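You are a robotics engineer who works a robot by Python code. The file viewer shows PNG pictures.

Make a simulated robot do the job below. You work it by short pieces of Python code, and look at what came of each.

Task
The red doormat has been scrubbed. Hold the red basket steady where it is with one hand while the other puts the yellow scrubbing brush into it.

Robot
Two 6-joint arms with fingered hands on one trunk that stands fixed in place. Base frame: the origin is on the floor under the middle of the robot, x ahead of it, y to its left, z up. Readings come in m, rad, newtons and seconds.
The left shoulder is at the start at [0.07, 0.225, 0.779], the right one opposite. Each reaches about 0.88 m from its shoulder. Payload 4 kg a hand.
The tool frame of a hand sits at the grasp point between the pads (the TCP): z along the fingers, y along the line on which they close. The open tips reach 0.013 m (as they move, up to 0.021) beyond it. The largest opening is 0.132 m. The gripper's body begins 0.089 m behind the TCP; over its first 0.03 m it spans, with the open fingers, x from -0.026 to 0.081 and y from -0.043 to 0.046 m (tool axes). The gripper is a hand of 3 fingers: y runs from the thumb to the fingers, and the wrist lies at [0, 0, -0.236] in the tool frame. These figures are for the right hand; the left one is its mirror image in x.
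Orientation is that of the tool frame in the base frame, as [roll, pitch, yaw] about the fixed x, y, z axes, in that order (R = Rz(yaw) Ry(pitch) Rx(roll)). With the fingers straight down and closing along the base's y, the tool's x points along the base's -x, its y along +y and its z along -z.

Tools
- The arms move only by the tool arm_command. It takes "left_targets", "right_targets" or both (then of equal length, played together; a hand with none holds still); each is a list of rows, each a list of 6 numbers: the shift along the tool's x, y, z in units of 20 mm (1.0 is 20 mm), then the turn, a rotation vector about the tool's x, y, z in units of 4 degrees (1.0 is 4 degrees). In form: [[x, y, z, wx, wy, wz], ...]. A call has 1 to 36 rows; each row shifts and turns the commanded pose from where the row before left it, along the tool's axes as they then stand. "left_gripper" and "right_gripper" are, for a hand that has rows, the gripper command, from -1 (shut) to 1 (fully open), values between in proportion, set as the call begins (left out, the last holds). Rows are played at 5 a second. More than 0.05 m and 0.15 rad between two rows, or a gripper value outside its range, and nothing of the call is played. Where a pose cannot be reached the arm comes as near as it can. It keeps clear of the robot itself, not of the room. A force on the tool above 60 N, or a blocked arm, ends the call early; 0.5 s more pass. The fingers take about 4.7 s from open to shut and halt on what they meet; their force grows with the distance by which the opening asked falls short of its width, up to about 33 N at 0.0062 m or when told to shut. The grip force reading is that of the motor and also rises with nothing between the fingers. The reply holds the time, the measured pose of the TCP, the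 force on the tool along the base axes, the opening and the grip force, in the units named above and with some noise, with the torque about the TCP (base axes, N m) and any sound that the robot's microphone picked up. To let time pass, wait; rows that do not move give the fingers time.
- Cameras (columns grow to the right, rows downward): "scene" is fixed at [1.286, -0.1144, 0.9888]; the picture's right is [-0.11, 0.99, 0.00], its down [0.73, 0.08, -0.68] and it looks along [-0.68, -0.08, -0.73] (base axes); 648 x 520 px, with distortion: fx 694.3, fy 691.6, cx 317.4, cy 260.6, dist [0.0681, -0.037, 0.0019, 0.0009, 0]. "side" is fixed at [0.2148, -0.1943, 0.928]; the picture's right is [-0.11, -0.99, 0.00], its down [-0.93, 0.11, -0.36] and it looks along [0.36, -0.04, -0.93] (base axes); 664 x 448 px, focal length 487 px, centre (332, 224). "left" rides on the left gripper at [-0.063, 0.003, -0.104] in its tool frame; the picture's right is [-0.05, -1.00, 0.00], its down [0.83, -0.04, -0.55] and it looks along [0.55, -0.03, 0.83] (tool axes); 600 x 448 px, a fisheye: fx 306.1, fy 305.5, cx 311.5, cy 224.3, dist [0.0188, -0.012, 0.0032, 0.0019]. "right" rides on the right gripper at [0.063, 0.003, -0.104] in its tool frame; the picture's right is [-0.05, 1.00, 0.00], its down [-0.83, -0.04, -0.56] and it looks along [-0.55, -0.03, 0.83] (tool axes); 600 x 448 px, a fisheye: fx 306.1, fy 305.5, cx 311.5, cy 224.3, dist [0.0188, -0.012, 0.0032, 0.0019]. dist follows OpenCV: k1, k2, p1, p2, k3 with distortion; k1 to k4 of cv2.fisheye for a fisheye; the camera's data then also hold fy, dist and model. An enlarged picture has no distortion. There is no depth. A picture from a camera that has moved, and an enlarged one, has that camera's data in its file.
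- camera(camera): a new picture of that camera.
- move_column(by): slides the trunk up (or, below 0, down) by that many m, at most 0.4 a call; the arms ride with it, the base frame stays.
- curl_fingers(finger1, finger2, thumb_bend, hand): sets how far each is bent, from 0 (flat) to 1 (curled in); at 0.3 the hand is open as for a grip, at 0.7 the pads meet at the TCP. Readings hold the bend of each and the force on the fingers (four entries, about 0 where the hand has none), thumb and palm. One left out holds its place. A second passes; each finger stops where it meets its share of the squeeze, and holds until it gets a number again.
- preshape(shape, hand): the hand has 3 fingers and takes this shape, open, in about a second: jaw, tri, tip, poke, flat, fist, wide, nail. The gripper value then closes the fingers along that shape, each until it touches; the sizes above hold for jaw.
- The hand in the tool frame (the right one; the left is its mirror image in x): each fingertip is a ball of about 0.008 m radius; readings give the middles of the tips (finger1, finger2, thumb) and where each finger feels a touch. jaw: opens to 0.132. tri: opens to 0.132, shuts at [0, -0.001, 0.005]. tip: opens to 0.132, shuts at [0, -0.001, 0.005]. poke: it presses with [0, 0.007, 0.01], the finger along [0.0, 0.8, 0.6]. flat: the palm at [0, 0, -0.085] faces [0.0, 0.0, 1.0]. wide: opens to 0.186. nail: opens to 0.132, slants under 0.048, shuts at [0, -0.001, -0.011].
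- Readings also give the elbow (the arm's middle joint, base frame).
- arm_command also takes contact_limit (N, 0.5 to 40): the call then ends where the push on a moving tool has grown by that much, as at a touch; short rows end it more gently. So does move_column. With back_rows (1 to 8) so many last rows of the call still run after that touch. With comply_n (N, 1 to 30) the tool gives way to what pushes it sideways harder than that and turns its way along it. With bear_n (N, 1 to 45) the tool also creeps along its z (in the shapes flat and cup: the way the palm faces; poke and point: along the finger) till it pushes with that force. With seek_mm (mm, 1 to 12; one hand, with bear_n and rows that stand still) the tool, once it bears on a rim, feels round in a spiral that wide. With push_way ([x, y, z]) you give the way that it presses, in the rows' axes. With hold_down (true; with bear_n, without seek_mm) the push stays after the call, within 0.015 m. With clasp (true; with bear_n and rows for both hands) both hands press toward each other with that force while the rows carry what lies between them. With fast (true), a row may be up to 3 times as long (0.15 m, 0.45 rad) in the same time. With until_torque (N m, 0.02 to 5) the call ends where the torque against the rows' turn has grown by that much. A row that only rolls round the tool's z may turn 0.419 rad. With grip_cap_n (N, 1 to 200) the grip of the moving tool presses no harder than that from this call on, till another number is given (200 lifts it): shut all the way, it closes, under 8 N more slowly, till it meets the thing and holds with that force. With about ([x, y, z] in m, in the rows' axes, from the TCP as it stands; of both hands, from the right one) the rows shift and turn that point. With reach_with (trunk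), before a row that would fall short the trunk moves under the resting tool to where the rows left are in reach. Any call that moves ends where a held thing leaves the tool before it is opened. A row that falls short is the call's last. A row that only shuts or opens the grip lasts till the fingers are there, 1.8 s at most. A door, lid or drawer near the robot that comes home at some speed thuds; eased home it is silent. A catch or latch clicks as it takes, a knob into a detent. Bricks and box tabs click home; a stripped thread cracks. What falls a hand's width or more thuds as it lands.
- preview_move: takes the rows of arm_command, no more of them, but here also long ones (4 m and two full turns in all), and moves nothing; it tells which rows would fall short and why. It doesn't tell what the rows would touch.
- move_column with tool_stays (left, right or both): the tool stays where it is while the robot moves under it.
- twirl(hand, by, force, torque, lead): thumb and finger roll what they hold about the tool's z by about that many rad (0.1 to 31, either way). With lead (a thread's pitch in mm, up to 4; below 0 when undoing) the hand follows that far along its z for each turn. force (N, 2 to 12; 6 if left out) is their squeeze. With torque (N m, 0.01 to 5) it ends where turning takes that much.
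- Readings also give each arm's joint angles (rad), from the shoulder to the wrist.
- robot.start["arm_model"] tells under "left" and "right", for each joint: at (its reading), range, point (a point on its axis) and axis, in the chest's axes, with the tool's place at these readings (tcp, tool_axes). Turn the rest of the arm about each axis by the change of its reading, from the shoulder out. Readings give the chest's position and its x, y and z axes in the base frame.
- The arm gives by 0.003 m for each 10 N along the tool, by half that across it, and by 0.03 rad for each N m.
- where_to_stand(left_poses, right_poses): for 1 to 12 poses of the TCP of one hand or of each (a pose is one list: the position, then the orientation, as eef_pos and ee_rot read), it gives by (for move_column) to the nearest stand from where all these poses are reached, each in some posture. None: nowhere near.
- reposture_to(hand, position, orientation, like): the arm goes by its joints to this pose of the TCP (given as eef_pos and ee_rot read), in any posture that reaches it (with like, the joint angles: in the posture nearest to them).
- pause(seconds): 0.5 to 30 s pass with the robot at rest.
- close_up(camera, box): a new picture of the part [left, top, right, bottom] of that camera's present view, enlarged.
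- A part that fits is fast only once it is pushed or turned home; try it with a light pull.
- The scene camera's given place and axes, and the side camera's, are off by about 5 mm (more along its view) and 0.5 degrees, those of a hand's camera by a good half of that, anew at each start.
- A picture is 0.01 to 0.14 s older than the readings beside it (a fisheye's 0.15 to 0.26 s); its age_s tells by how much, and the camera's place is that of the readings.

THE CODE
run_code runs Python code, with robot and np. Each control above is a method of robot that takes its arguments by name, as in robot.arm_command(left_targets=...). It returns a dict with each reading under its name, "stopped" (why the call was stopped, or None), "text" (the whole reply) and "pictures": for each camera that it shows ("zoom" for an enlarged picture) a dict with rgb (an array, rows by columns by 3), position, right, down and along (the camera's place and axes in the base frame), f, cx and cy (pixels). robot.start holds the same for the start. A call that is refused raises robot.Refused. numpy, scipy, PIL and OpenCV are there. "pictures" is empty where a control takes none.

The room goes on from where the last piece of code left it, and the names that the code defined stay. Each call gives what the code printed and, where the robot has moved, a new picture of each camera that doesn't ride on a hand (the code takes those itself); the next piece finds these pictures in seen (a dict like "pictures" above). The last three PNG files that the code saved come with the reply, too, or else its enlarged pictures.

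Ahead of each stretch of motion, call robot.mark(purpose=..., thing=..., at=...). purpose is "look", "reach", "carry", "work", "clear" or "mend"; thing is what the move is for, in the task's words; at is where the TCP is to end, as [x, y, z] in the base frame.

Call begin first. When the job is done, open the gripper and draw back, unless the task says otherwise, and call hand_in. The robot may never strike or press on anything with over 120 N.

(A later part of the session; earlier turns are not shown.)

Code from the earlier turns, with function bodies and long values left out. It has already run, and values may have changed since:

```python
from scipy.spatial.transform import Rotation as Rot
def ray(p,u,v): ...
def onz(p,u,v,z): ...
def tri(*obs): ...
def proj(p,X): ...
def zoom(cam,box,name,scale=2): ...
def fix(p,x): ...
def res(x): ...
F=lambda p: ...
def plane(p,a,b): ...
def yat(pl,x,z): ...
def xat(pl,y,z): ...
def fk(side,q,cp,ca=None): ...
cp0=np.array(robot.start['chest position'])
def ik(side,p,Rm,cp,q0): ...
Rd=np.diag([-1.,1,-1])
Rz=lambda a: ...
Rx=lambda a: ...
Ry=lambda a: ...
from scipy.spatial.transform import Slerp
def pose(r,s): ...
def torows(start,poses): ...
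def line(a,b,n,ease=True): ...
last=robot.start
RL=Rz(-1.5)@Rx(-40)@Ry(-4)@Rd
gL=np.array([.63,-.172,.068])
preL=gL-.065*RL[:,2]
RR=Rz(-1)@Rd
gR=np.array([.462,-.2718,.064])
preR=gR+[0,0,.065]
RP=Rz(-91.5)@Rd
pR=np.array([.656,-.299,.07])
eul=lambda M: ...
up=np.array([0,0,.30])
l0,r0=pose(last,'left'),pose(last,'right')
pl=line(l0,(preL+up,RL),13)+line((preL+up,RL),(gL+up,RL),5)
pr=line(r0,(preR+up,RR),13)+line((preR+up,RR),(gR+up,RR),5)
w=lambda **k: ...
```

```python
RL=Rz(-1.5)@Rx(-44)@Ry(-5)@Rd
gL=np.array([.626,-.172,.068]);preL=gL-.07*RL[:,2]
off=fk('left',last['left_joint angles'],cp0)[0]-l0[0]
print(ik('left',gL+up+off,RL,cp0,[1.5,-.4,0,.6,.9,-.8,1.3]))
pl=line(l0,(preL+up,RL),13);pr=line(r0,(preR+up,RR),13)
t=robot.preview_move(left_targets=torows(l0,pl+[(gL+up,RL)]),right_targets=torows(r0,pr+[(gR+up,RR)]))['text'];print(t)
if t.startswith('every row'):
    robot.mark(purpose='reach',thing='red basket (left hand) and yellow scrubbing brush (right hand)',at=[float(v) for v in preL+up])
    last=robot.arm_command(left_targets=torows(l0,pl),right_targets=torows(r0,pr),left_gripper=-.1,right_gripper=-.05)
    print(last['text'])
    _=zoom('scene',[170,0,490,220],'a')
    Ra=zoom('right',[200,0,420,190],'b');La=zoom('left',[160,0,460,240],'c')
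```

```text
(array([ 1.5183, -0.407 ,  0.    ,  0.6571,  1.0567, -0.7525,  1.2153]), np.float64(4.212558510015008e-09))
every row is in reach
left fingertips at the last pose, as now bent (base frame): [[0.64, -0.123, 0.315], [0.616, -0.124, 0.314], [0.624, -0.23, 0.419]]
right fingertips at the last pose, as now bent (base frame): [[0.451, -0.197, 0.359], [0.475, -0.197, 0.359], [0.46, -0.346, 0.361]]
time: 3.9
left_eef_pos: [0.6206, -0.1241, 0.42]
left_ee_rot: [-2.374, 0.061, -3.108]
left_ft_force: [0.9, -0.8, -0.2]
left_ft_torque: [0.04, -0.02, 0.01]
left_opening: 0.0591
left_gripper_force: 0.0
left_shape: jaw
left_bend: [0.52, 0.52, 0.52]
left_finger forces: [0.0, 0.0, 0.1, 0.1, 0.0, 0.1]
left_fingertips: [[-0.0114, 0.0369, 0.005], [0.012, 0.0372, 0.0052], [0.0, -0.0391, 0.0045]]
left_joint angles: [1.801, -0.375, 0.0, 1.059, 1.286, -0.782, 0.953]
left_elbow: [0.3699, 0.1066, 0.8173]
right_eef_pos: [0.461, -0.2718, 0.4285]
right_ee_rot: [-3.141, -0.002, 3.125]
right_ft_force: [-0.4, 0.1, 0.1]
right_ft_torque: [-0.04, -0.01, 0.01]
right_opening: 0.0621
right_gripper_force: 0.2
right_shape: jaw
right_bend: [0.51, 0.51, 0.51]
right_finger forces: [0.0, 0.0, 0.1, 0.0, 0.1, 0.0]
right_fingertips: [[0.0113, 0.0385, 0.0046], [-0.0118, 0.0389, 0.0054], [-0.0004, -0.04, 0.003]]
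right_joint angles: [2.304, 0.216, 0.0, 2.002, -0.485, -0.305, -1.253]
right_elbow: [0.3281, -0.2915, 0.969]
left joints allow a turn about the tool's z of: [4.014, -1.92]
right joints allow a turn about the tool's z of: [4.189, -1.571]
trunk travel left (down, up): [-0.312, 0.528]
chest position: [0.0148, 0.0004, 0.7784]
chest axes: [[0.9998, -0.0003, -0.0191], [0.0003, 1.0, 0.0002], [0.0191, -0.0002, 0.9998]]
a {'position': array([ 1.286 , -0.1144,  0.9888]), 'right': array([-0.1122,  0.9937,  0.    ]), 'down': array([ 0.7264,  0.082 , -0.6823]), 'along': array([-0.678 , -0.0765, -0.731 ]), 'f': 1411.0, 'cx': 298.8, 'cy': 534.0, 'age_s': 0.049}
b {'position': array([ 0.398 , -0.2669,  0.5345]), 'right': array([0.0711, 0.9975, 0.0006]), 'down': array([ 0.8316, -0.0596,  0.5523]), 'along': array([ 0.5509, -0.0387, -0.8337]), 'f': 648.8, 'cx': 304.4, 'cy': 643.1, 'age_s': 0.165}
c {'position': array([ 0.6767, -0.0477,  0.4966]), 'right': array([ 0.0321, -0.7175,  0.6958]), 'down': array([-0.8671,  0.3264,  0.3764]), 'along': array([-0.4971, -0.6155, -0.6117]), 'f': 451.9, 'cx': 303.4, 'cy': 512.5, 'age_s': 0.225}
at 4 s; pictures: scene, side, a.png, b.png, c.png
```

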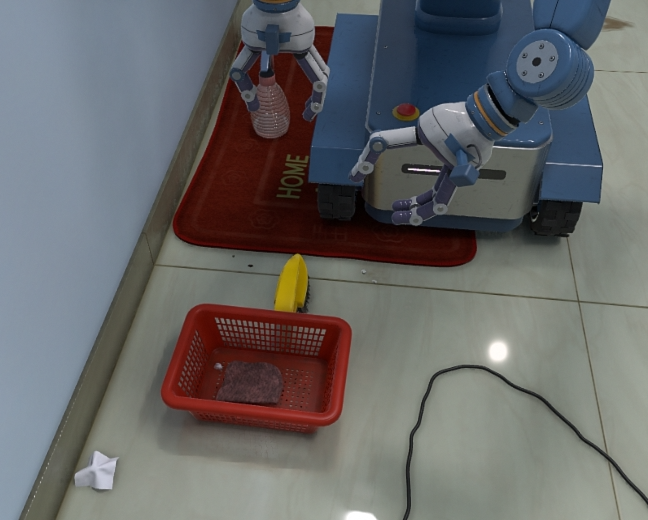

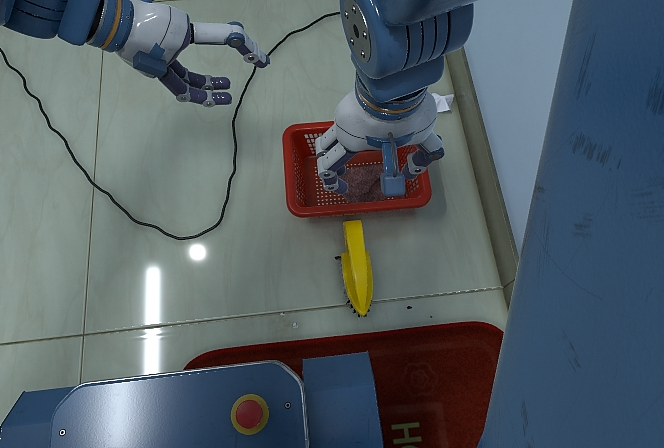

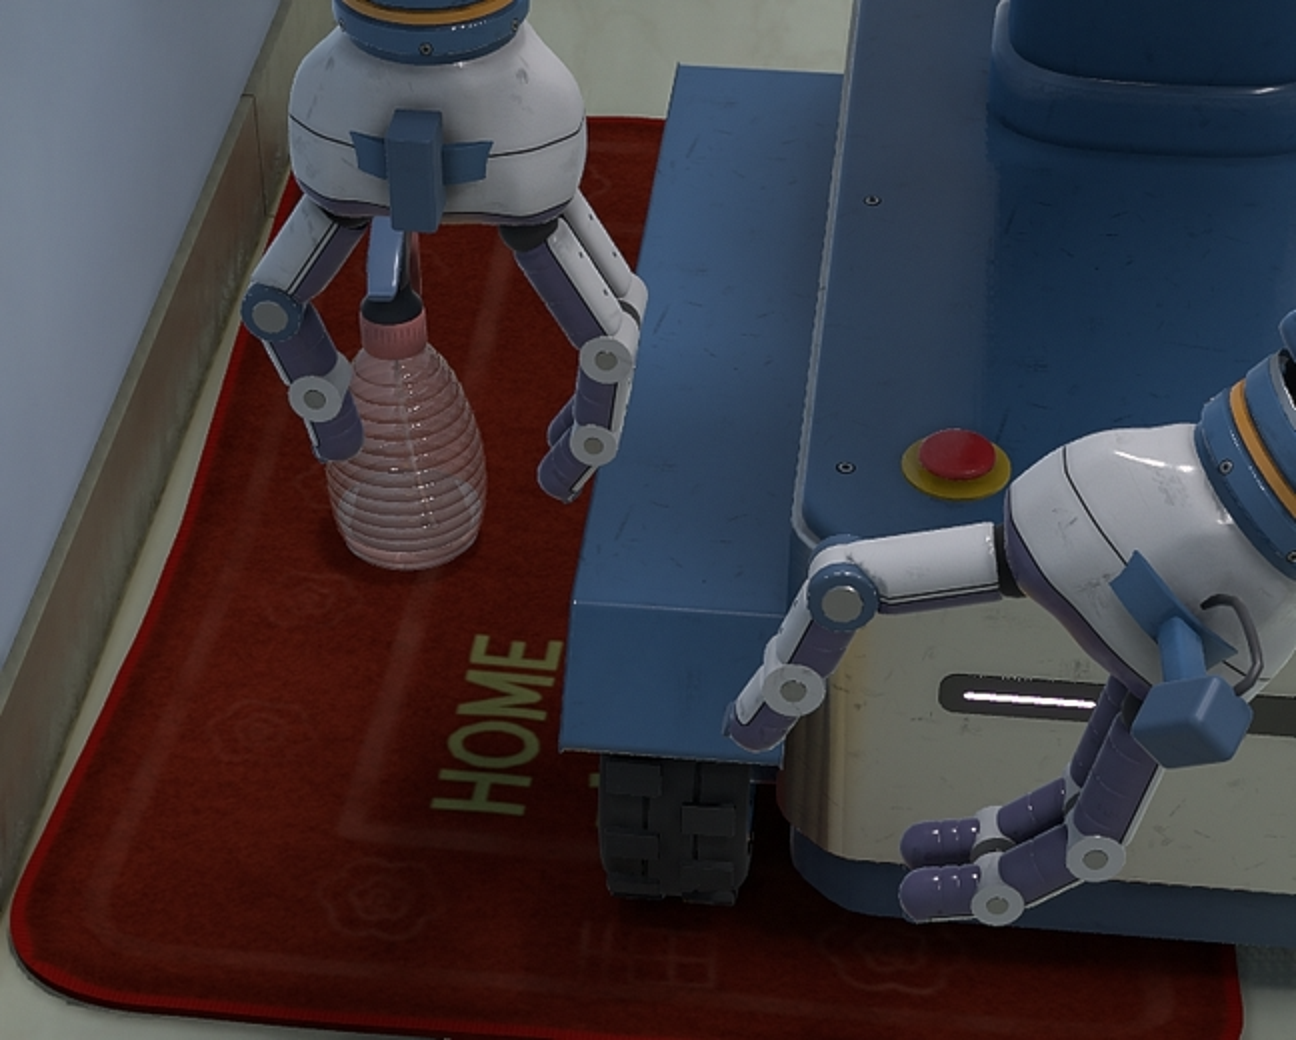

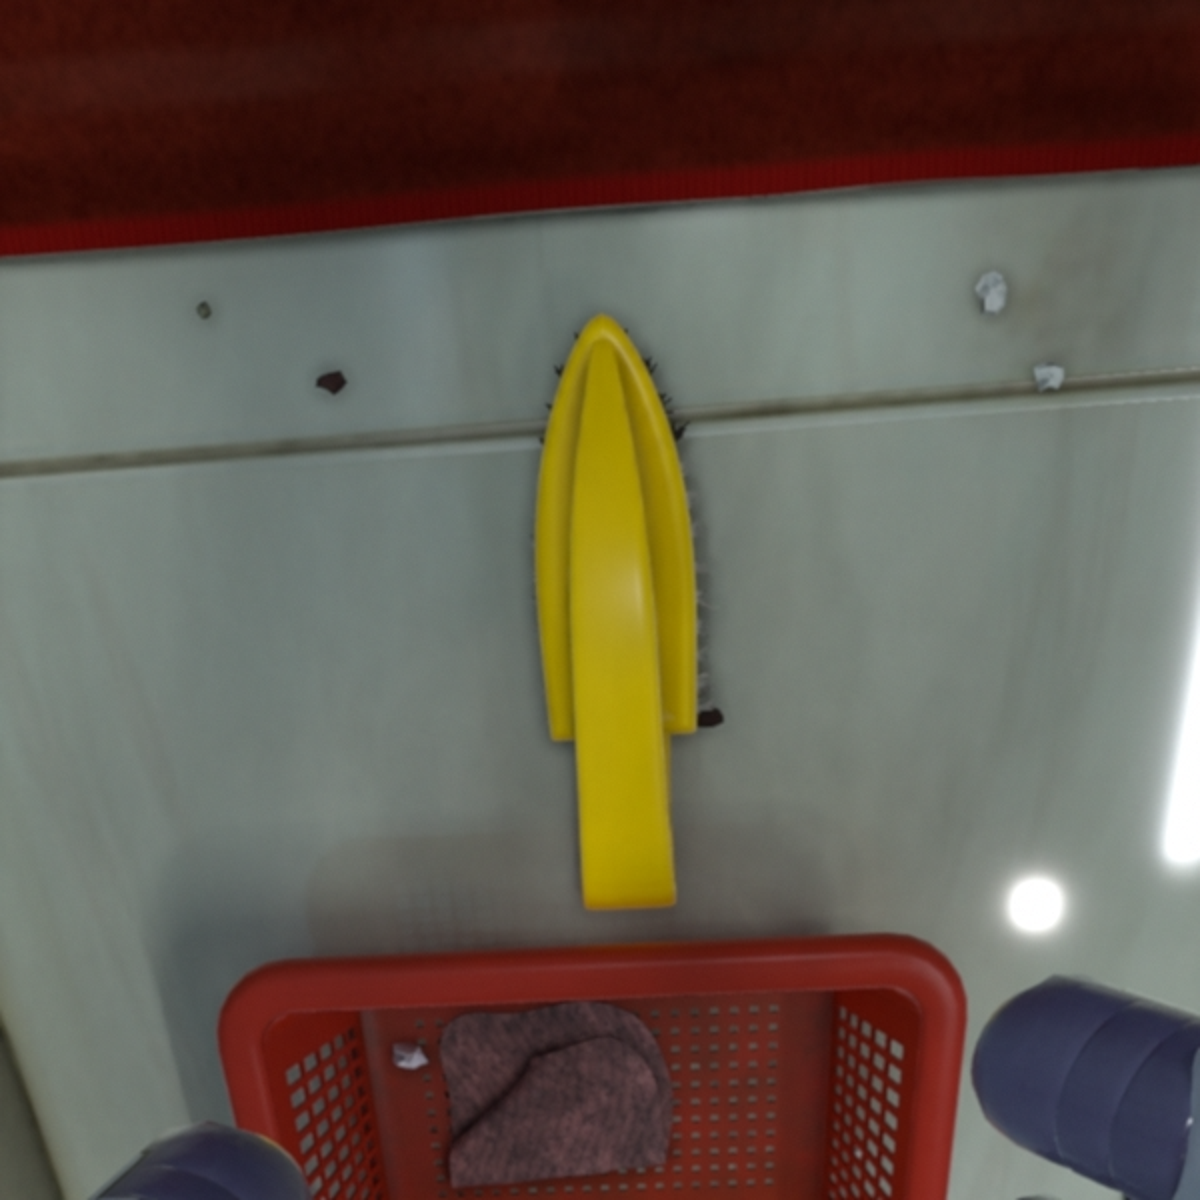

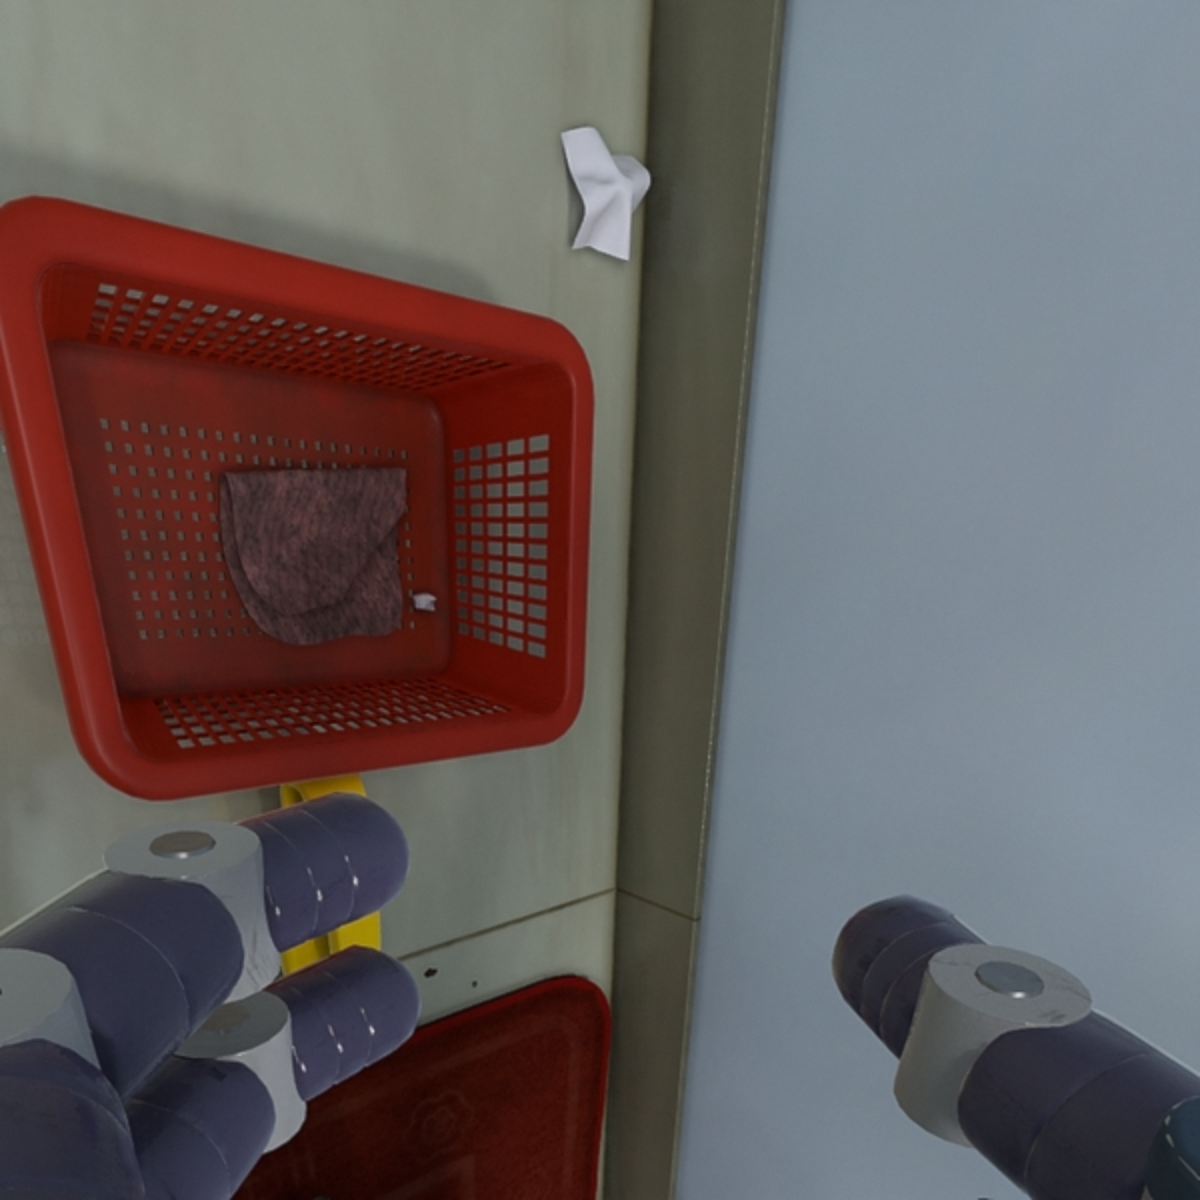

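```python
for u,v,z in((602,316,.033),(585,908,.064),(675,905,.064),(572,650,.07),(658,648,.07),(551,740,.03),(697,732,.03),(1048,377,.003),(331,382,.001)):print(onz(Ra,u,v,z))
robot.mark(purpose='reach',thing='red basket (left hand) and yellow scrubbing brush (right hand)',at=[float(v) for v in preL])
last=robot.move_column(by=-.30);print(last['text'])
Sb=zoom('scene',[220,150,480,440],'a')
Rb=zoom('right',[150,20,470,400],'b');Lb=zoom('left',[120,20,480,400],'c')
```

```text
[ 0.3692 -0.2668  0.033 ]
[ 0.5431 -0.2858  0.064 ]
[ 0.5444 -0.253   0.064 ]
[ 0.4572 -0.2829  0.07  ]
[ 0.4586 -0.2551  0.07  ]
[ 0.4914 -0.2945  0.03  ]
[ 0.4924 -0.2413  0.03  ]
[ 0.3945 -0.1187  0.003 ]
[ 0.3787 -0.3593  0.001 ]
time: 7.8
left_eef_pos: [0.6215, -0.123, 0.1195]
left_ee_rot: [-2.373, 0.067, -3.109]
left_ft_force: [0.1, -0.2, -0.1]
left_ft_torque: [-0.02, 0.0, 0.03]
left_opening: 0.0591
left_gripper_force: 0.1
left_shape: jaw
left_bend: [0.52, 0.52, 0.52]
left_finger forces: [0.0, 0.0, 0.1, 0.0, 0.0, 0.1]
left_fingertips: [[-0.0114, 0.0369, 0.005], [0.012, 0.0372, 0.0052], [0.0, -0.0391, 0.0045]]
left_joint angles: [1.791, -0.37, 0.0, 1.03, 1.264, -0.782, 0.974]
left_elbow: [0.3699, 0.1073, 0.5141]
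right_eef_pos: [0.461, -0.2722, 0.1293]
right_ee_rot: [-3.14, -0.002, 3.126]
right_ft_force: [-0.2, -0.3, 0.9]
right_ft_torque: [-0.03, 0.0, 0.02]
right_opening: 0.0621
right_gripper_force: 0.1
right_shape: jaw
right_bend: [0.51, 0.51, 0.51]
right_finger forces: [0.0, 0.1, 0.0, 0.0, 0.1, 0.1]
right_fingertips: [[0.0113, 0.0385, 0.0046], [-0.0118, 0.0389, 0.0054], [-0.0004, -0.04, 0.003]]
right_joint angles: [2.3, 0.208, 0.0, 1.983, -0.449, -0.321, -1.285]
right_elbow: [0.3265, -0.2935, 0.6661]
trunk travel left (down, up): [-0.012, 0.828]
chest position: [0.0093, 0.0001, 0.4774]
chest axes: [[0.9998, -0.0002, -0.0193], [0.0002, 1.0, 0.0001], [0.0193, -0.0001, 0.9998]]
a {'position': array([ 1.286 , -0.1144,  0.9888]), 'right': array([-0.1122,  0.9937,  0.    ]), 'down': array([ 0.7264,  0.082 , -0.6823]), 'along': array([-0.678 , -0.0765, -0.731 ]), 'f': 1244.6, 'cx': 266.0, 'cy': 198.7, 'age_s': 0.051}
b {'position': array([ 0.398 , -0.2663,  0.2346]), 'right': array([ 0.0669,  0.9978, -0.0013]), 'down': array([ 0.831 , -0.055 ,  0.5536]), 'along': array([ 0.5523, -0.0381, -0.8328]), 'f': 374.1, 'cx': 302.8, 'cy': 330.2, 'age_s': 0.168}
c {'position': array([ 0.6746, -0.047 ,  0.1972]), 'right': array([ 0.0291, -0.7182,  0.6953]), 'down': array([-0.8686,  0.3261,  0.3731]), 'along': array([-0.4947, -0.6147, -0.6143]), 'f': 354.8, 'cx': 324.1, 'cy': 330.7, 'age_s': 0.228}
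at 8 s; pictures: scene, side, a.png, b.png, c.png
```

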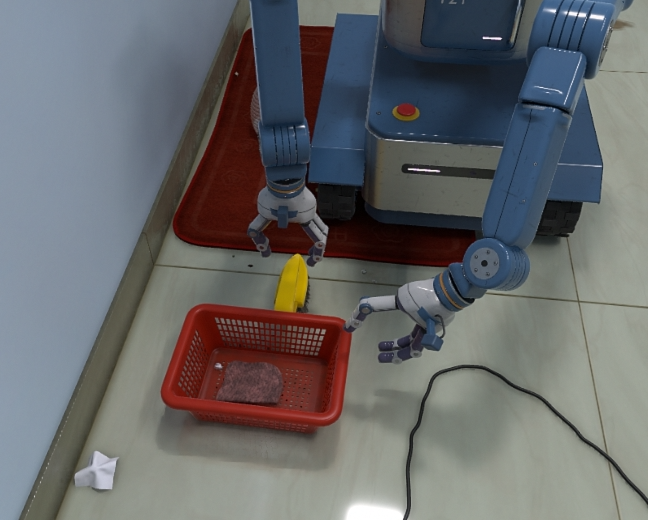

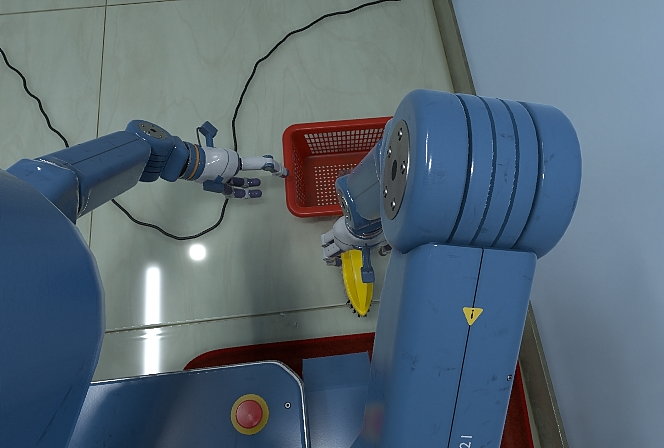

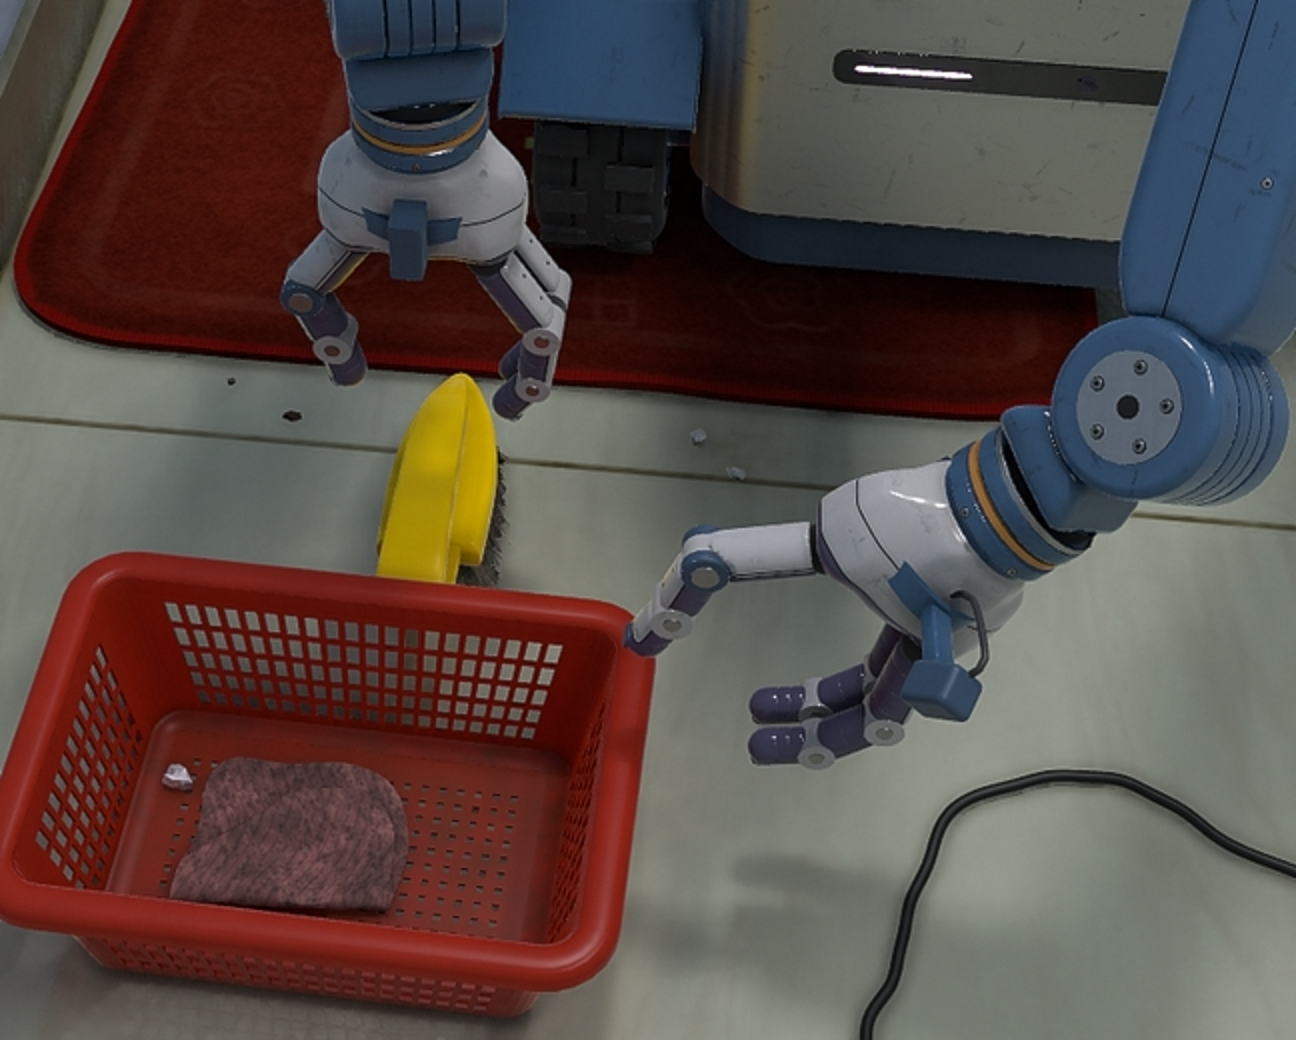

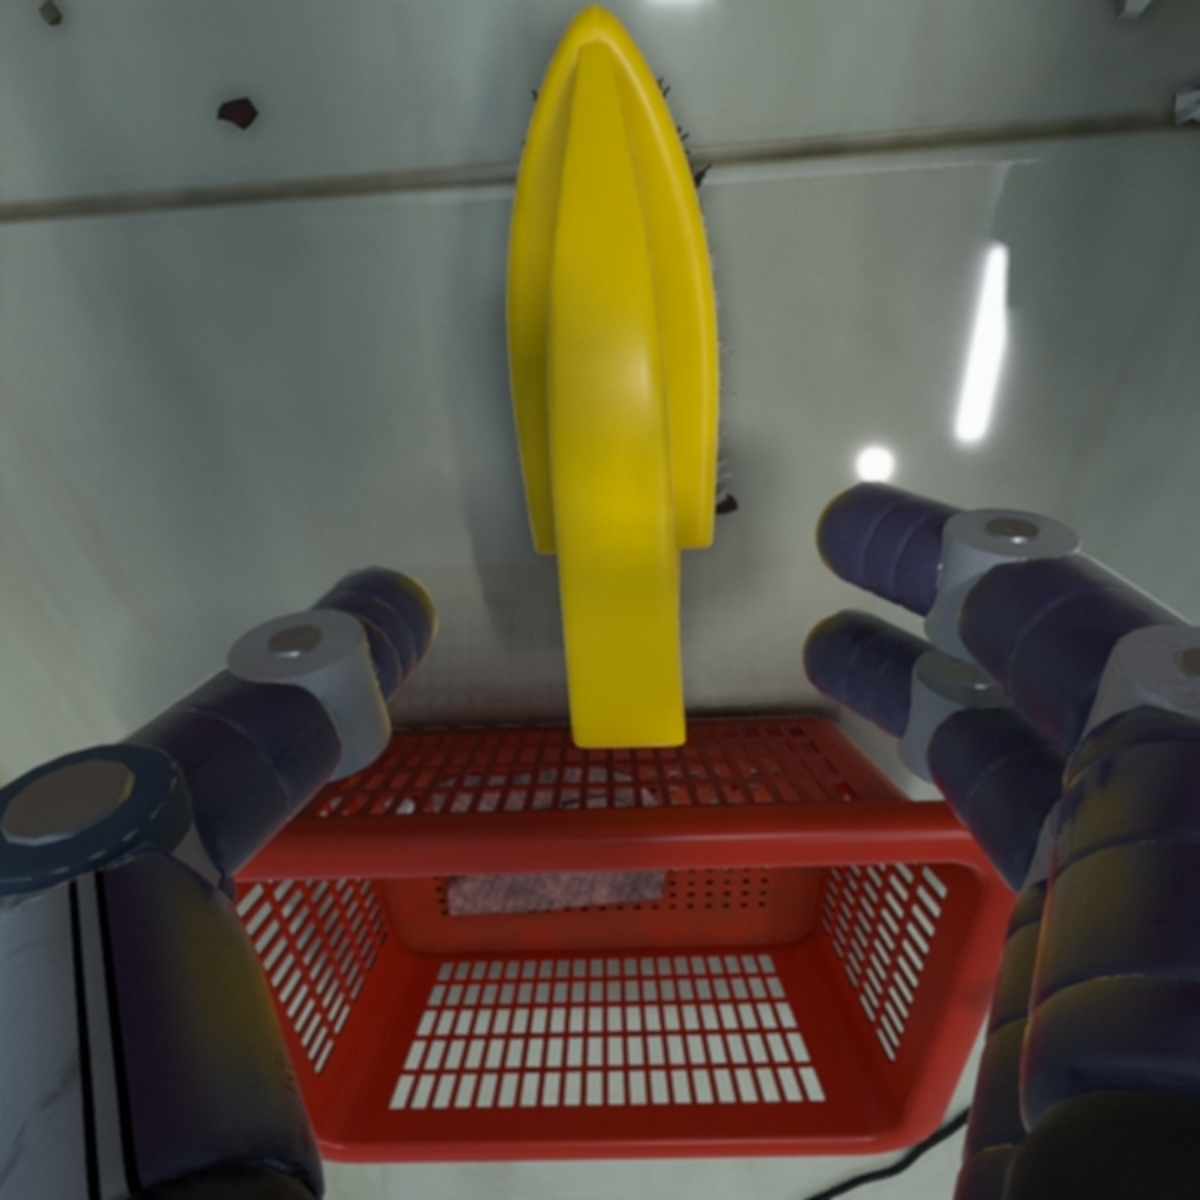

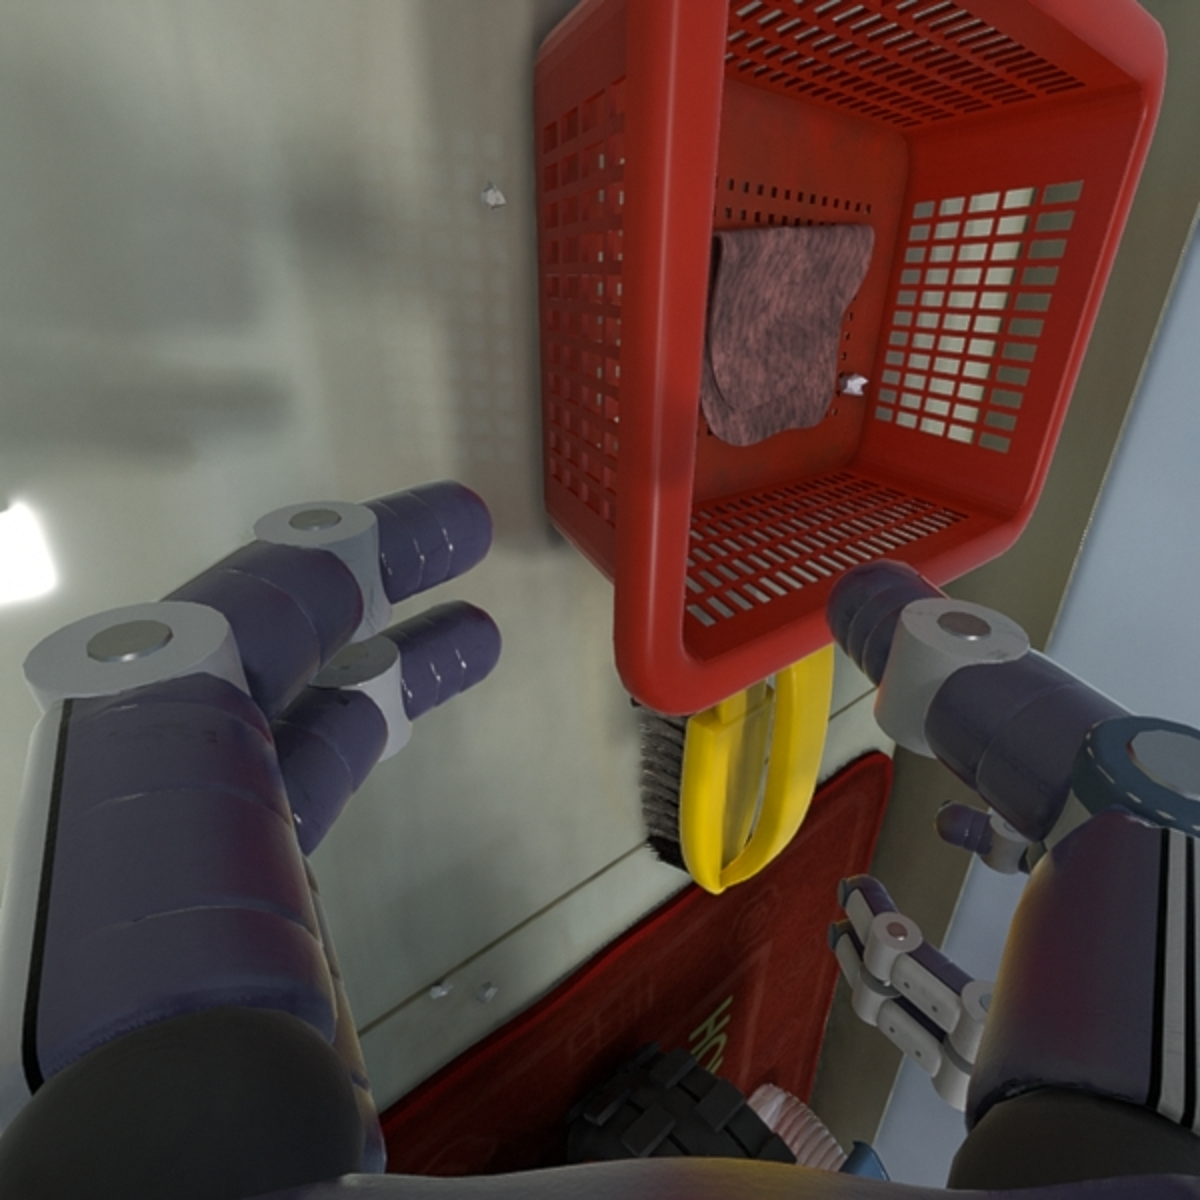

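```python
def ony(p,u,v,y):
    o,d=ray(p,u,v);return o+d*(y-o[1])/d[1]
def onx(p,u,v,x):
    o,d=ray(p,u,v);return o+d*(x-o[0])/d[0]
for u,v,z in((597,5,.033),(574,745,.064),(685,743,.064),(550,420,.07),(668,420,.07),(535,553,.03),(713,546,.03),(238,113,.001)):print(onz(Rb,u,v,z))
print('rim inner',[onz(Lb,*p,.086) for p in((724,50),(703,330),(684,620))])
print('lip lower',[ony(Lb,*p,-.152) for p in((627,50),(621,330),(615,620))])
print('bottom',[onz(Lb,*p,.002) for p in((535,80),(546,500))])
# finger joints in tool frame
pLc,RLc=pose(last,'left')
for n,(a,b) in dict(f_dip=((313,518),(816,759)),f_pip=((129,638),(885,733)),t_dip=((964,625),(673,624)),t_pip=((1180,757),(705,574))).items():
    X,e=tri((Lb,*a),(F(Sb),*b));print(n,RLc.T@(X-pLc),e)
Lc=zoom('left',[300,235,385,320],'a')
```

```text
[ 0.3709 -0.2666  0.033 ]
[ 0.5403 -0.2856  0.064 ]
[ 0.5417 -0.2528  0.064 ]
[ 0.4435 -0.2818  0.07  ]
[ 0.4453 -0.2562  0.07  ]
[ 0.4935 -0.2943  0.03  ]
[ 0.4948 -0.2411  0.03  ]
[ 0.3812 -0.3586  0.001 ]
rim inner [array([ 0.7078, -0.1724,  0.086 ]), array([ 0.6616, -0.1713,  0.086 ]), array([ 0.5929, -0.1708,  0.086 ])]
lip lower [array([ 0.705 , -0.152 ,  0.0822]), array([ 0.6619, -0.152 ,  0.0813]), array([ 0.5967, -0.152 ,  0.08  ])]
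bottom [array([ 0.7149, -0.1921,  0.002 ]), array([ 0.6012, -0.1898,  0.002 ])]
f_dip [-0.0232  0.0465 -0.0158] [0.0022, 0.0022]
f_pip [-0.0252  0.0501 -0.0503] [0.0027, 0.0027]
t_dip [-0.012  -0.0447 -0.0189] [0.0, 0.0]
t_pip [-0.0122 -0.0574 -0.0484] [0.0015, 0.0015]
a {'position': array([ 0.6746, -0.047 ,  0.1972]), 'right': array([ 0.0291, -0.7182,  0.6953]), 'down': array([-0.8686,  0.3261,  0.3731]), 'along': array([-0.4947, -0.6147, -0.6143]), 'f': 2034.8, 'cx': 82.6, 'cy': -71.1, 'age_s': 0.228}
at 8 s; pictures: a.png
```

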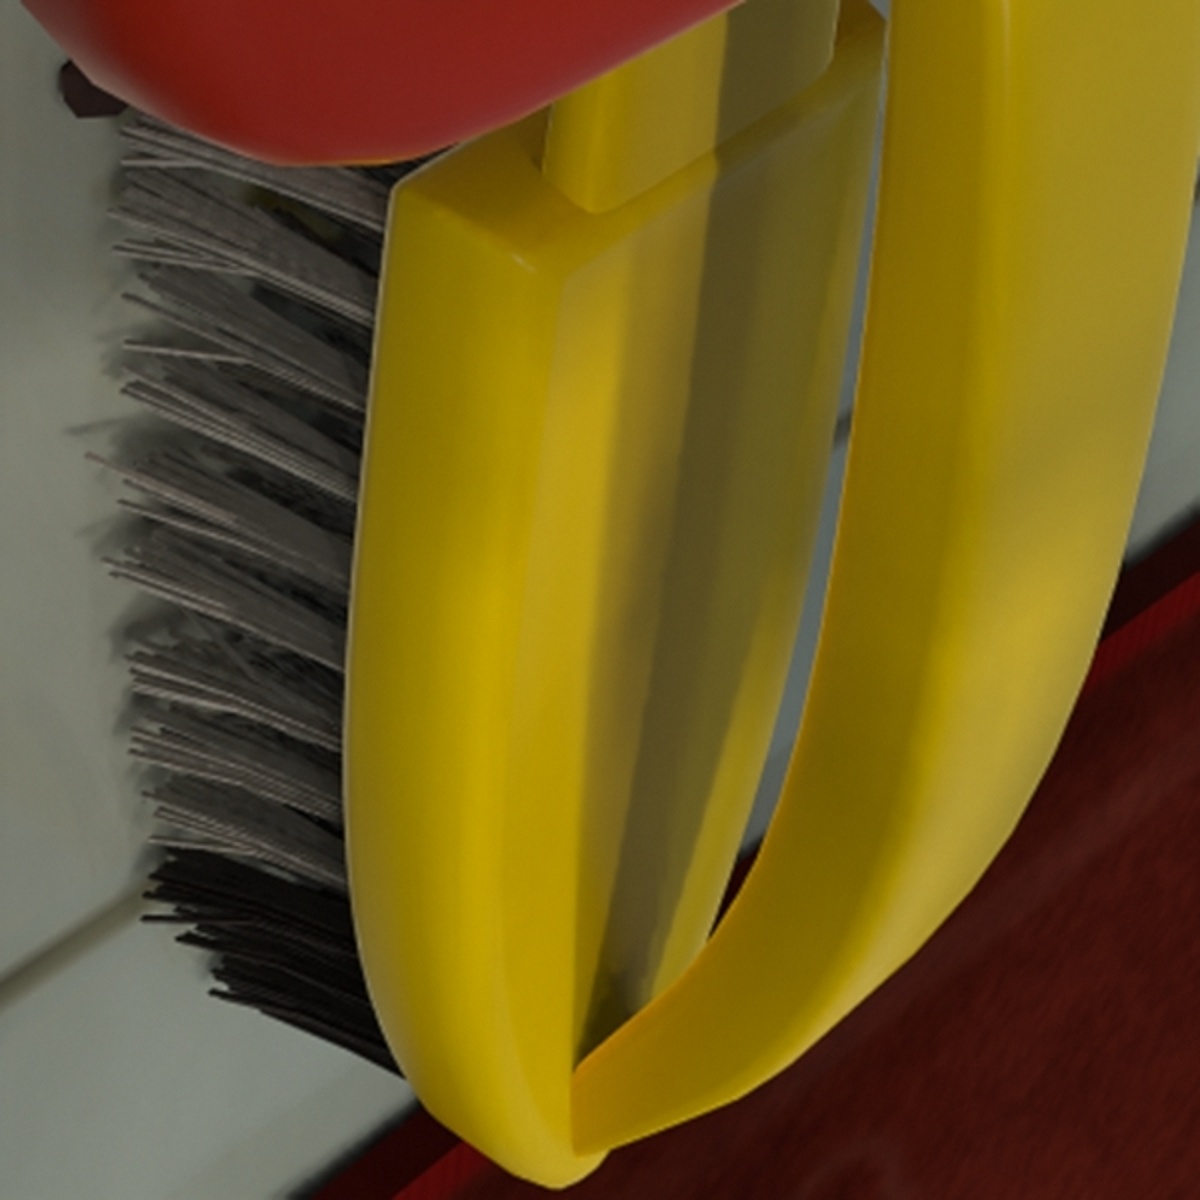

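```python
print('handle low',[ony(Lc,*p,-.257) for p in((888,20),(866,300),(830,600),(790,780))])
print('handle top',[ony(Lc,*p,-.258) for p in((1020,20),(1010,300),(980,600),(930,850))])
print('body',[ony(Lc,*p,-.2445) for p in((395,188),(540,272))])
lc=pose(last,'left')
gL=np.array([.626,-.170,.069])
rows=torows(lc,line(lc,(gL,RL),7))
t=robot.preview_move(left_targets=rows)['text'];print(t)
if t.startswith('every row'):
    robot.mark(purpose='reach',thing='red basket',at=[float(v) for v in gL])
    last=robot.arm_command(left_targets=rows);print(last['text'])
    Sb=zoom('scene',[280,280,450,440],'a');Lb=zoom('left',[120,20,480,400],'b');Db=zoom('side',[220,110,370,225],'c')
```

```text
handle low [array([ 0.5237, -0.257 ,  0.0601]), array([ 0.5001, -0.257 ,  0.0615]), array([ 0.4722, -0.257 ,  0.062 ]), array([ 0.453 , -0.257 ,  0.0607])]
handle top [array([ 0.5279, -0.258 ,  0.07  ]), array([ 0.5057, -0.258 ,  0.0728]), array([ 0.4792, -0.258 ,  0.0743]), array([ 0.4539, -0.258 ,  0.0735])]
body [array([ 0.4976, -0.2445,  0.026 ]), array([ 0.4976, -0.2445,  0.0409])]
every row is in reach
left fingertips at the last pose, as now bent (base frame): [[0.638, -0.147, 0.041], [0.614, -0.148, 0.039], [0.625, -0.202, 0.094]]
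time: 9.6
left_eef_pos: [0.6256, -0.1709, 0.0693]
left_ee_rot: [-2.377, 0.052, -3.112]
left_ft_force: [0.5, -0.1, 0.2]
left_ft_torque: [0.01, 0.0, 0.01]
left_opening: 0.0591
left_gripper_force: 0.0
left_shape: jaw
left_bend: [0.52, 0.52, 0.52]
left_finger forces: [0.1, 0.0, 0.1, 0.0, 0.0, 0.0]
left_fingertips: [[-0.0114, 0.0369, 0.005], [0.012, 0.0372, 0.0052], [0.0, -0.0391, 0.0045]]
left_joint angles: [1.511, -0.4, 0.0, 0.637, 1.037, -0.756, 1.222]
left_elbow: [0.3651, 0.0986, 0.4296]
right_eef_pos: [0.461, -0.2722, 0.1288]
right_ee_rot: [-3.14, -0.002, 3.126]
right_ft_force: [-0.7, 0.2, -0.5]
right_ft_torque: [0.0, 0.0, 0.0]
right_opening: 0.0621
right_gripper_force: 0.1
right_shape: jaw
right_bend: [0.51, 0.51, 0.51]
right_finger forces: [0.0, 0.0, 0.0, 0.0, 0.0, 0.0]
right_fingertips: [[0.0113, 0.0385, 0.0046], [-0.0118, 0.0389, 0.0054], [-0.0004, -0.04, 0.003]]
right_joint angles: [2.299, 0.208, 0.0, 1.981, -0.449, -0.319, -1.285]
right_elbow: [0.3253, -0.2907, 0.667]
left joints allow a turn about the tool's z of: [4.189, -1.745]
trunk travel left (down, up): [-0.012, 0.828]
chest position: [0.0093, 0.0002, 0.4779]
chest axes: [[0.9998, -0.0002, -0.0192], [0.0002, 1.0, 0.0], [0.0192, 0.0, 0.9998]]
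a {'position': array([ 1.286 , -0.1144,  0.9888]), 'right': array([-0.1122,  0.9937,  0.    ]), 'down': array([ 0.7264,  0.082 , -0.6823]), 'along': array([-0.678 , -0.0765, -0.731 ]), 'f': 2260.3, 'cx': 169.5, 'cy': -63.2, 'age_s': 0.037}
b {'position': array([ 0.6812, -0.0951,  0.1462]), 'right': array([ 0.0354, -0.7202,  0.6928]), 'down': array([-0.864 ,  0.3264,  0.3834]), 'along': array([-0.5023, -0.6122, -0.6107]), 'f': 354.8, 'cx': 324.1, 'cy': 330.7, 'age_s': 0.246}
c {'position': array([ 0.2148, -0.1943,  0.928 ]), 'right': array([-0.1145, -0.9934,  0.    ]), 'down': array([-0.9267,  0.1068, -0.3602]), 'along': array([ 0.3579, -0.0413, -0.9329]), 'f': 1897.3, 'cx': 476.1, 'cy': 444.1, 'age_s': 0.048}
at 10 s; pictures: scene, side, a.png, b.png, c.png
```

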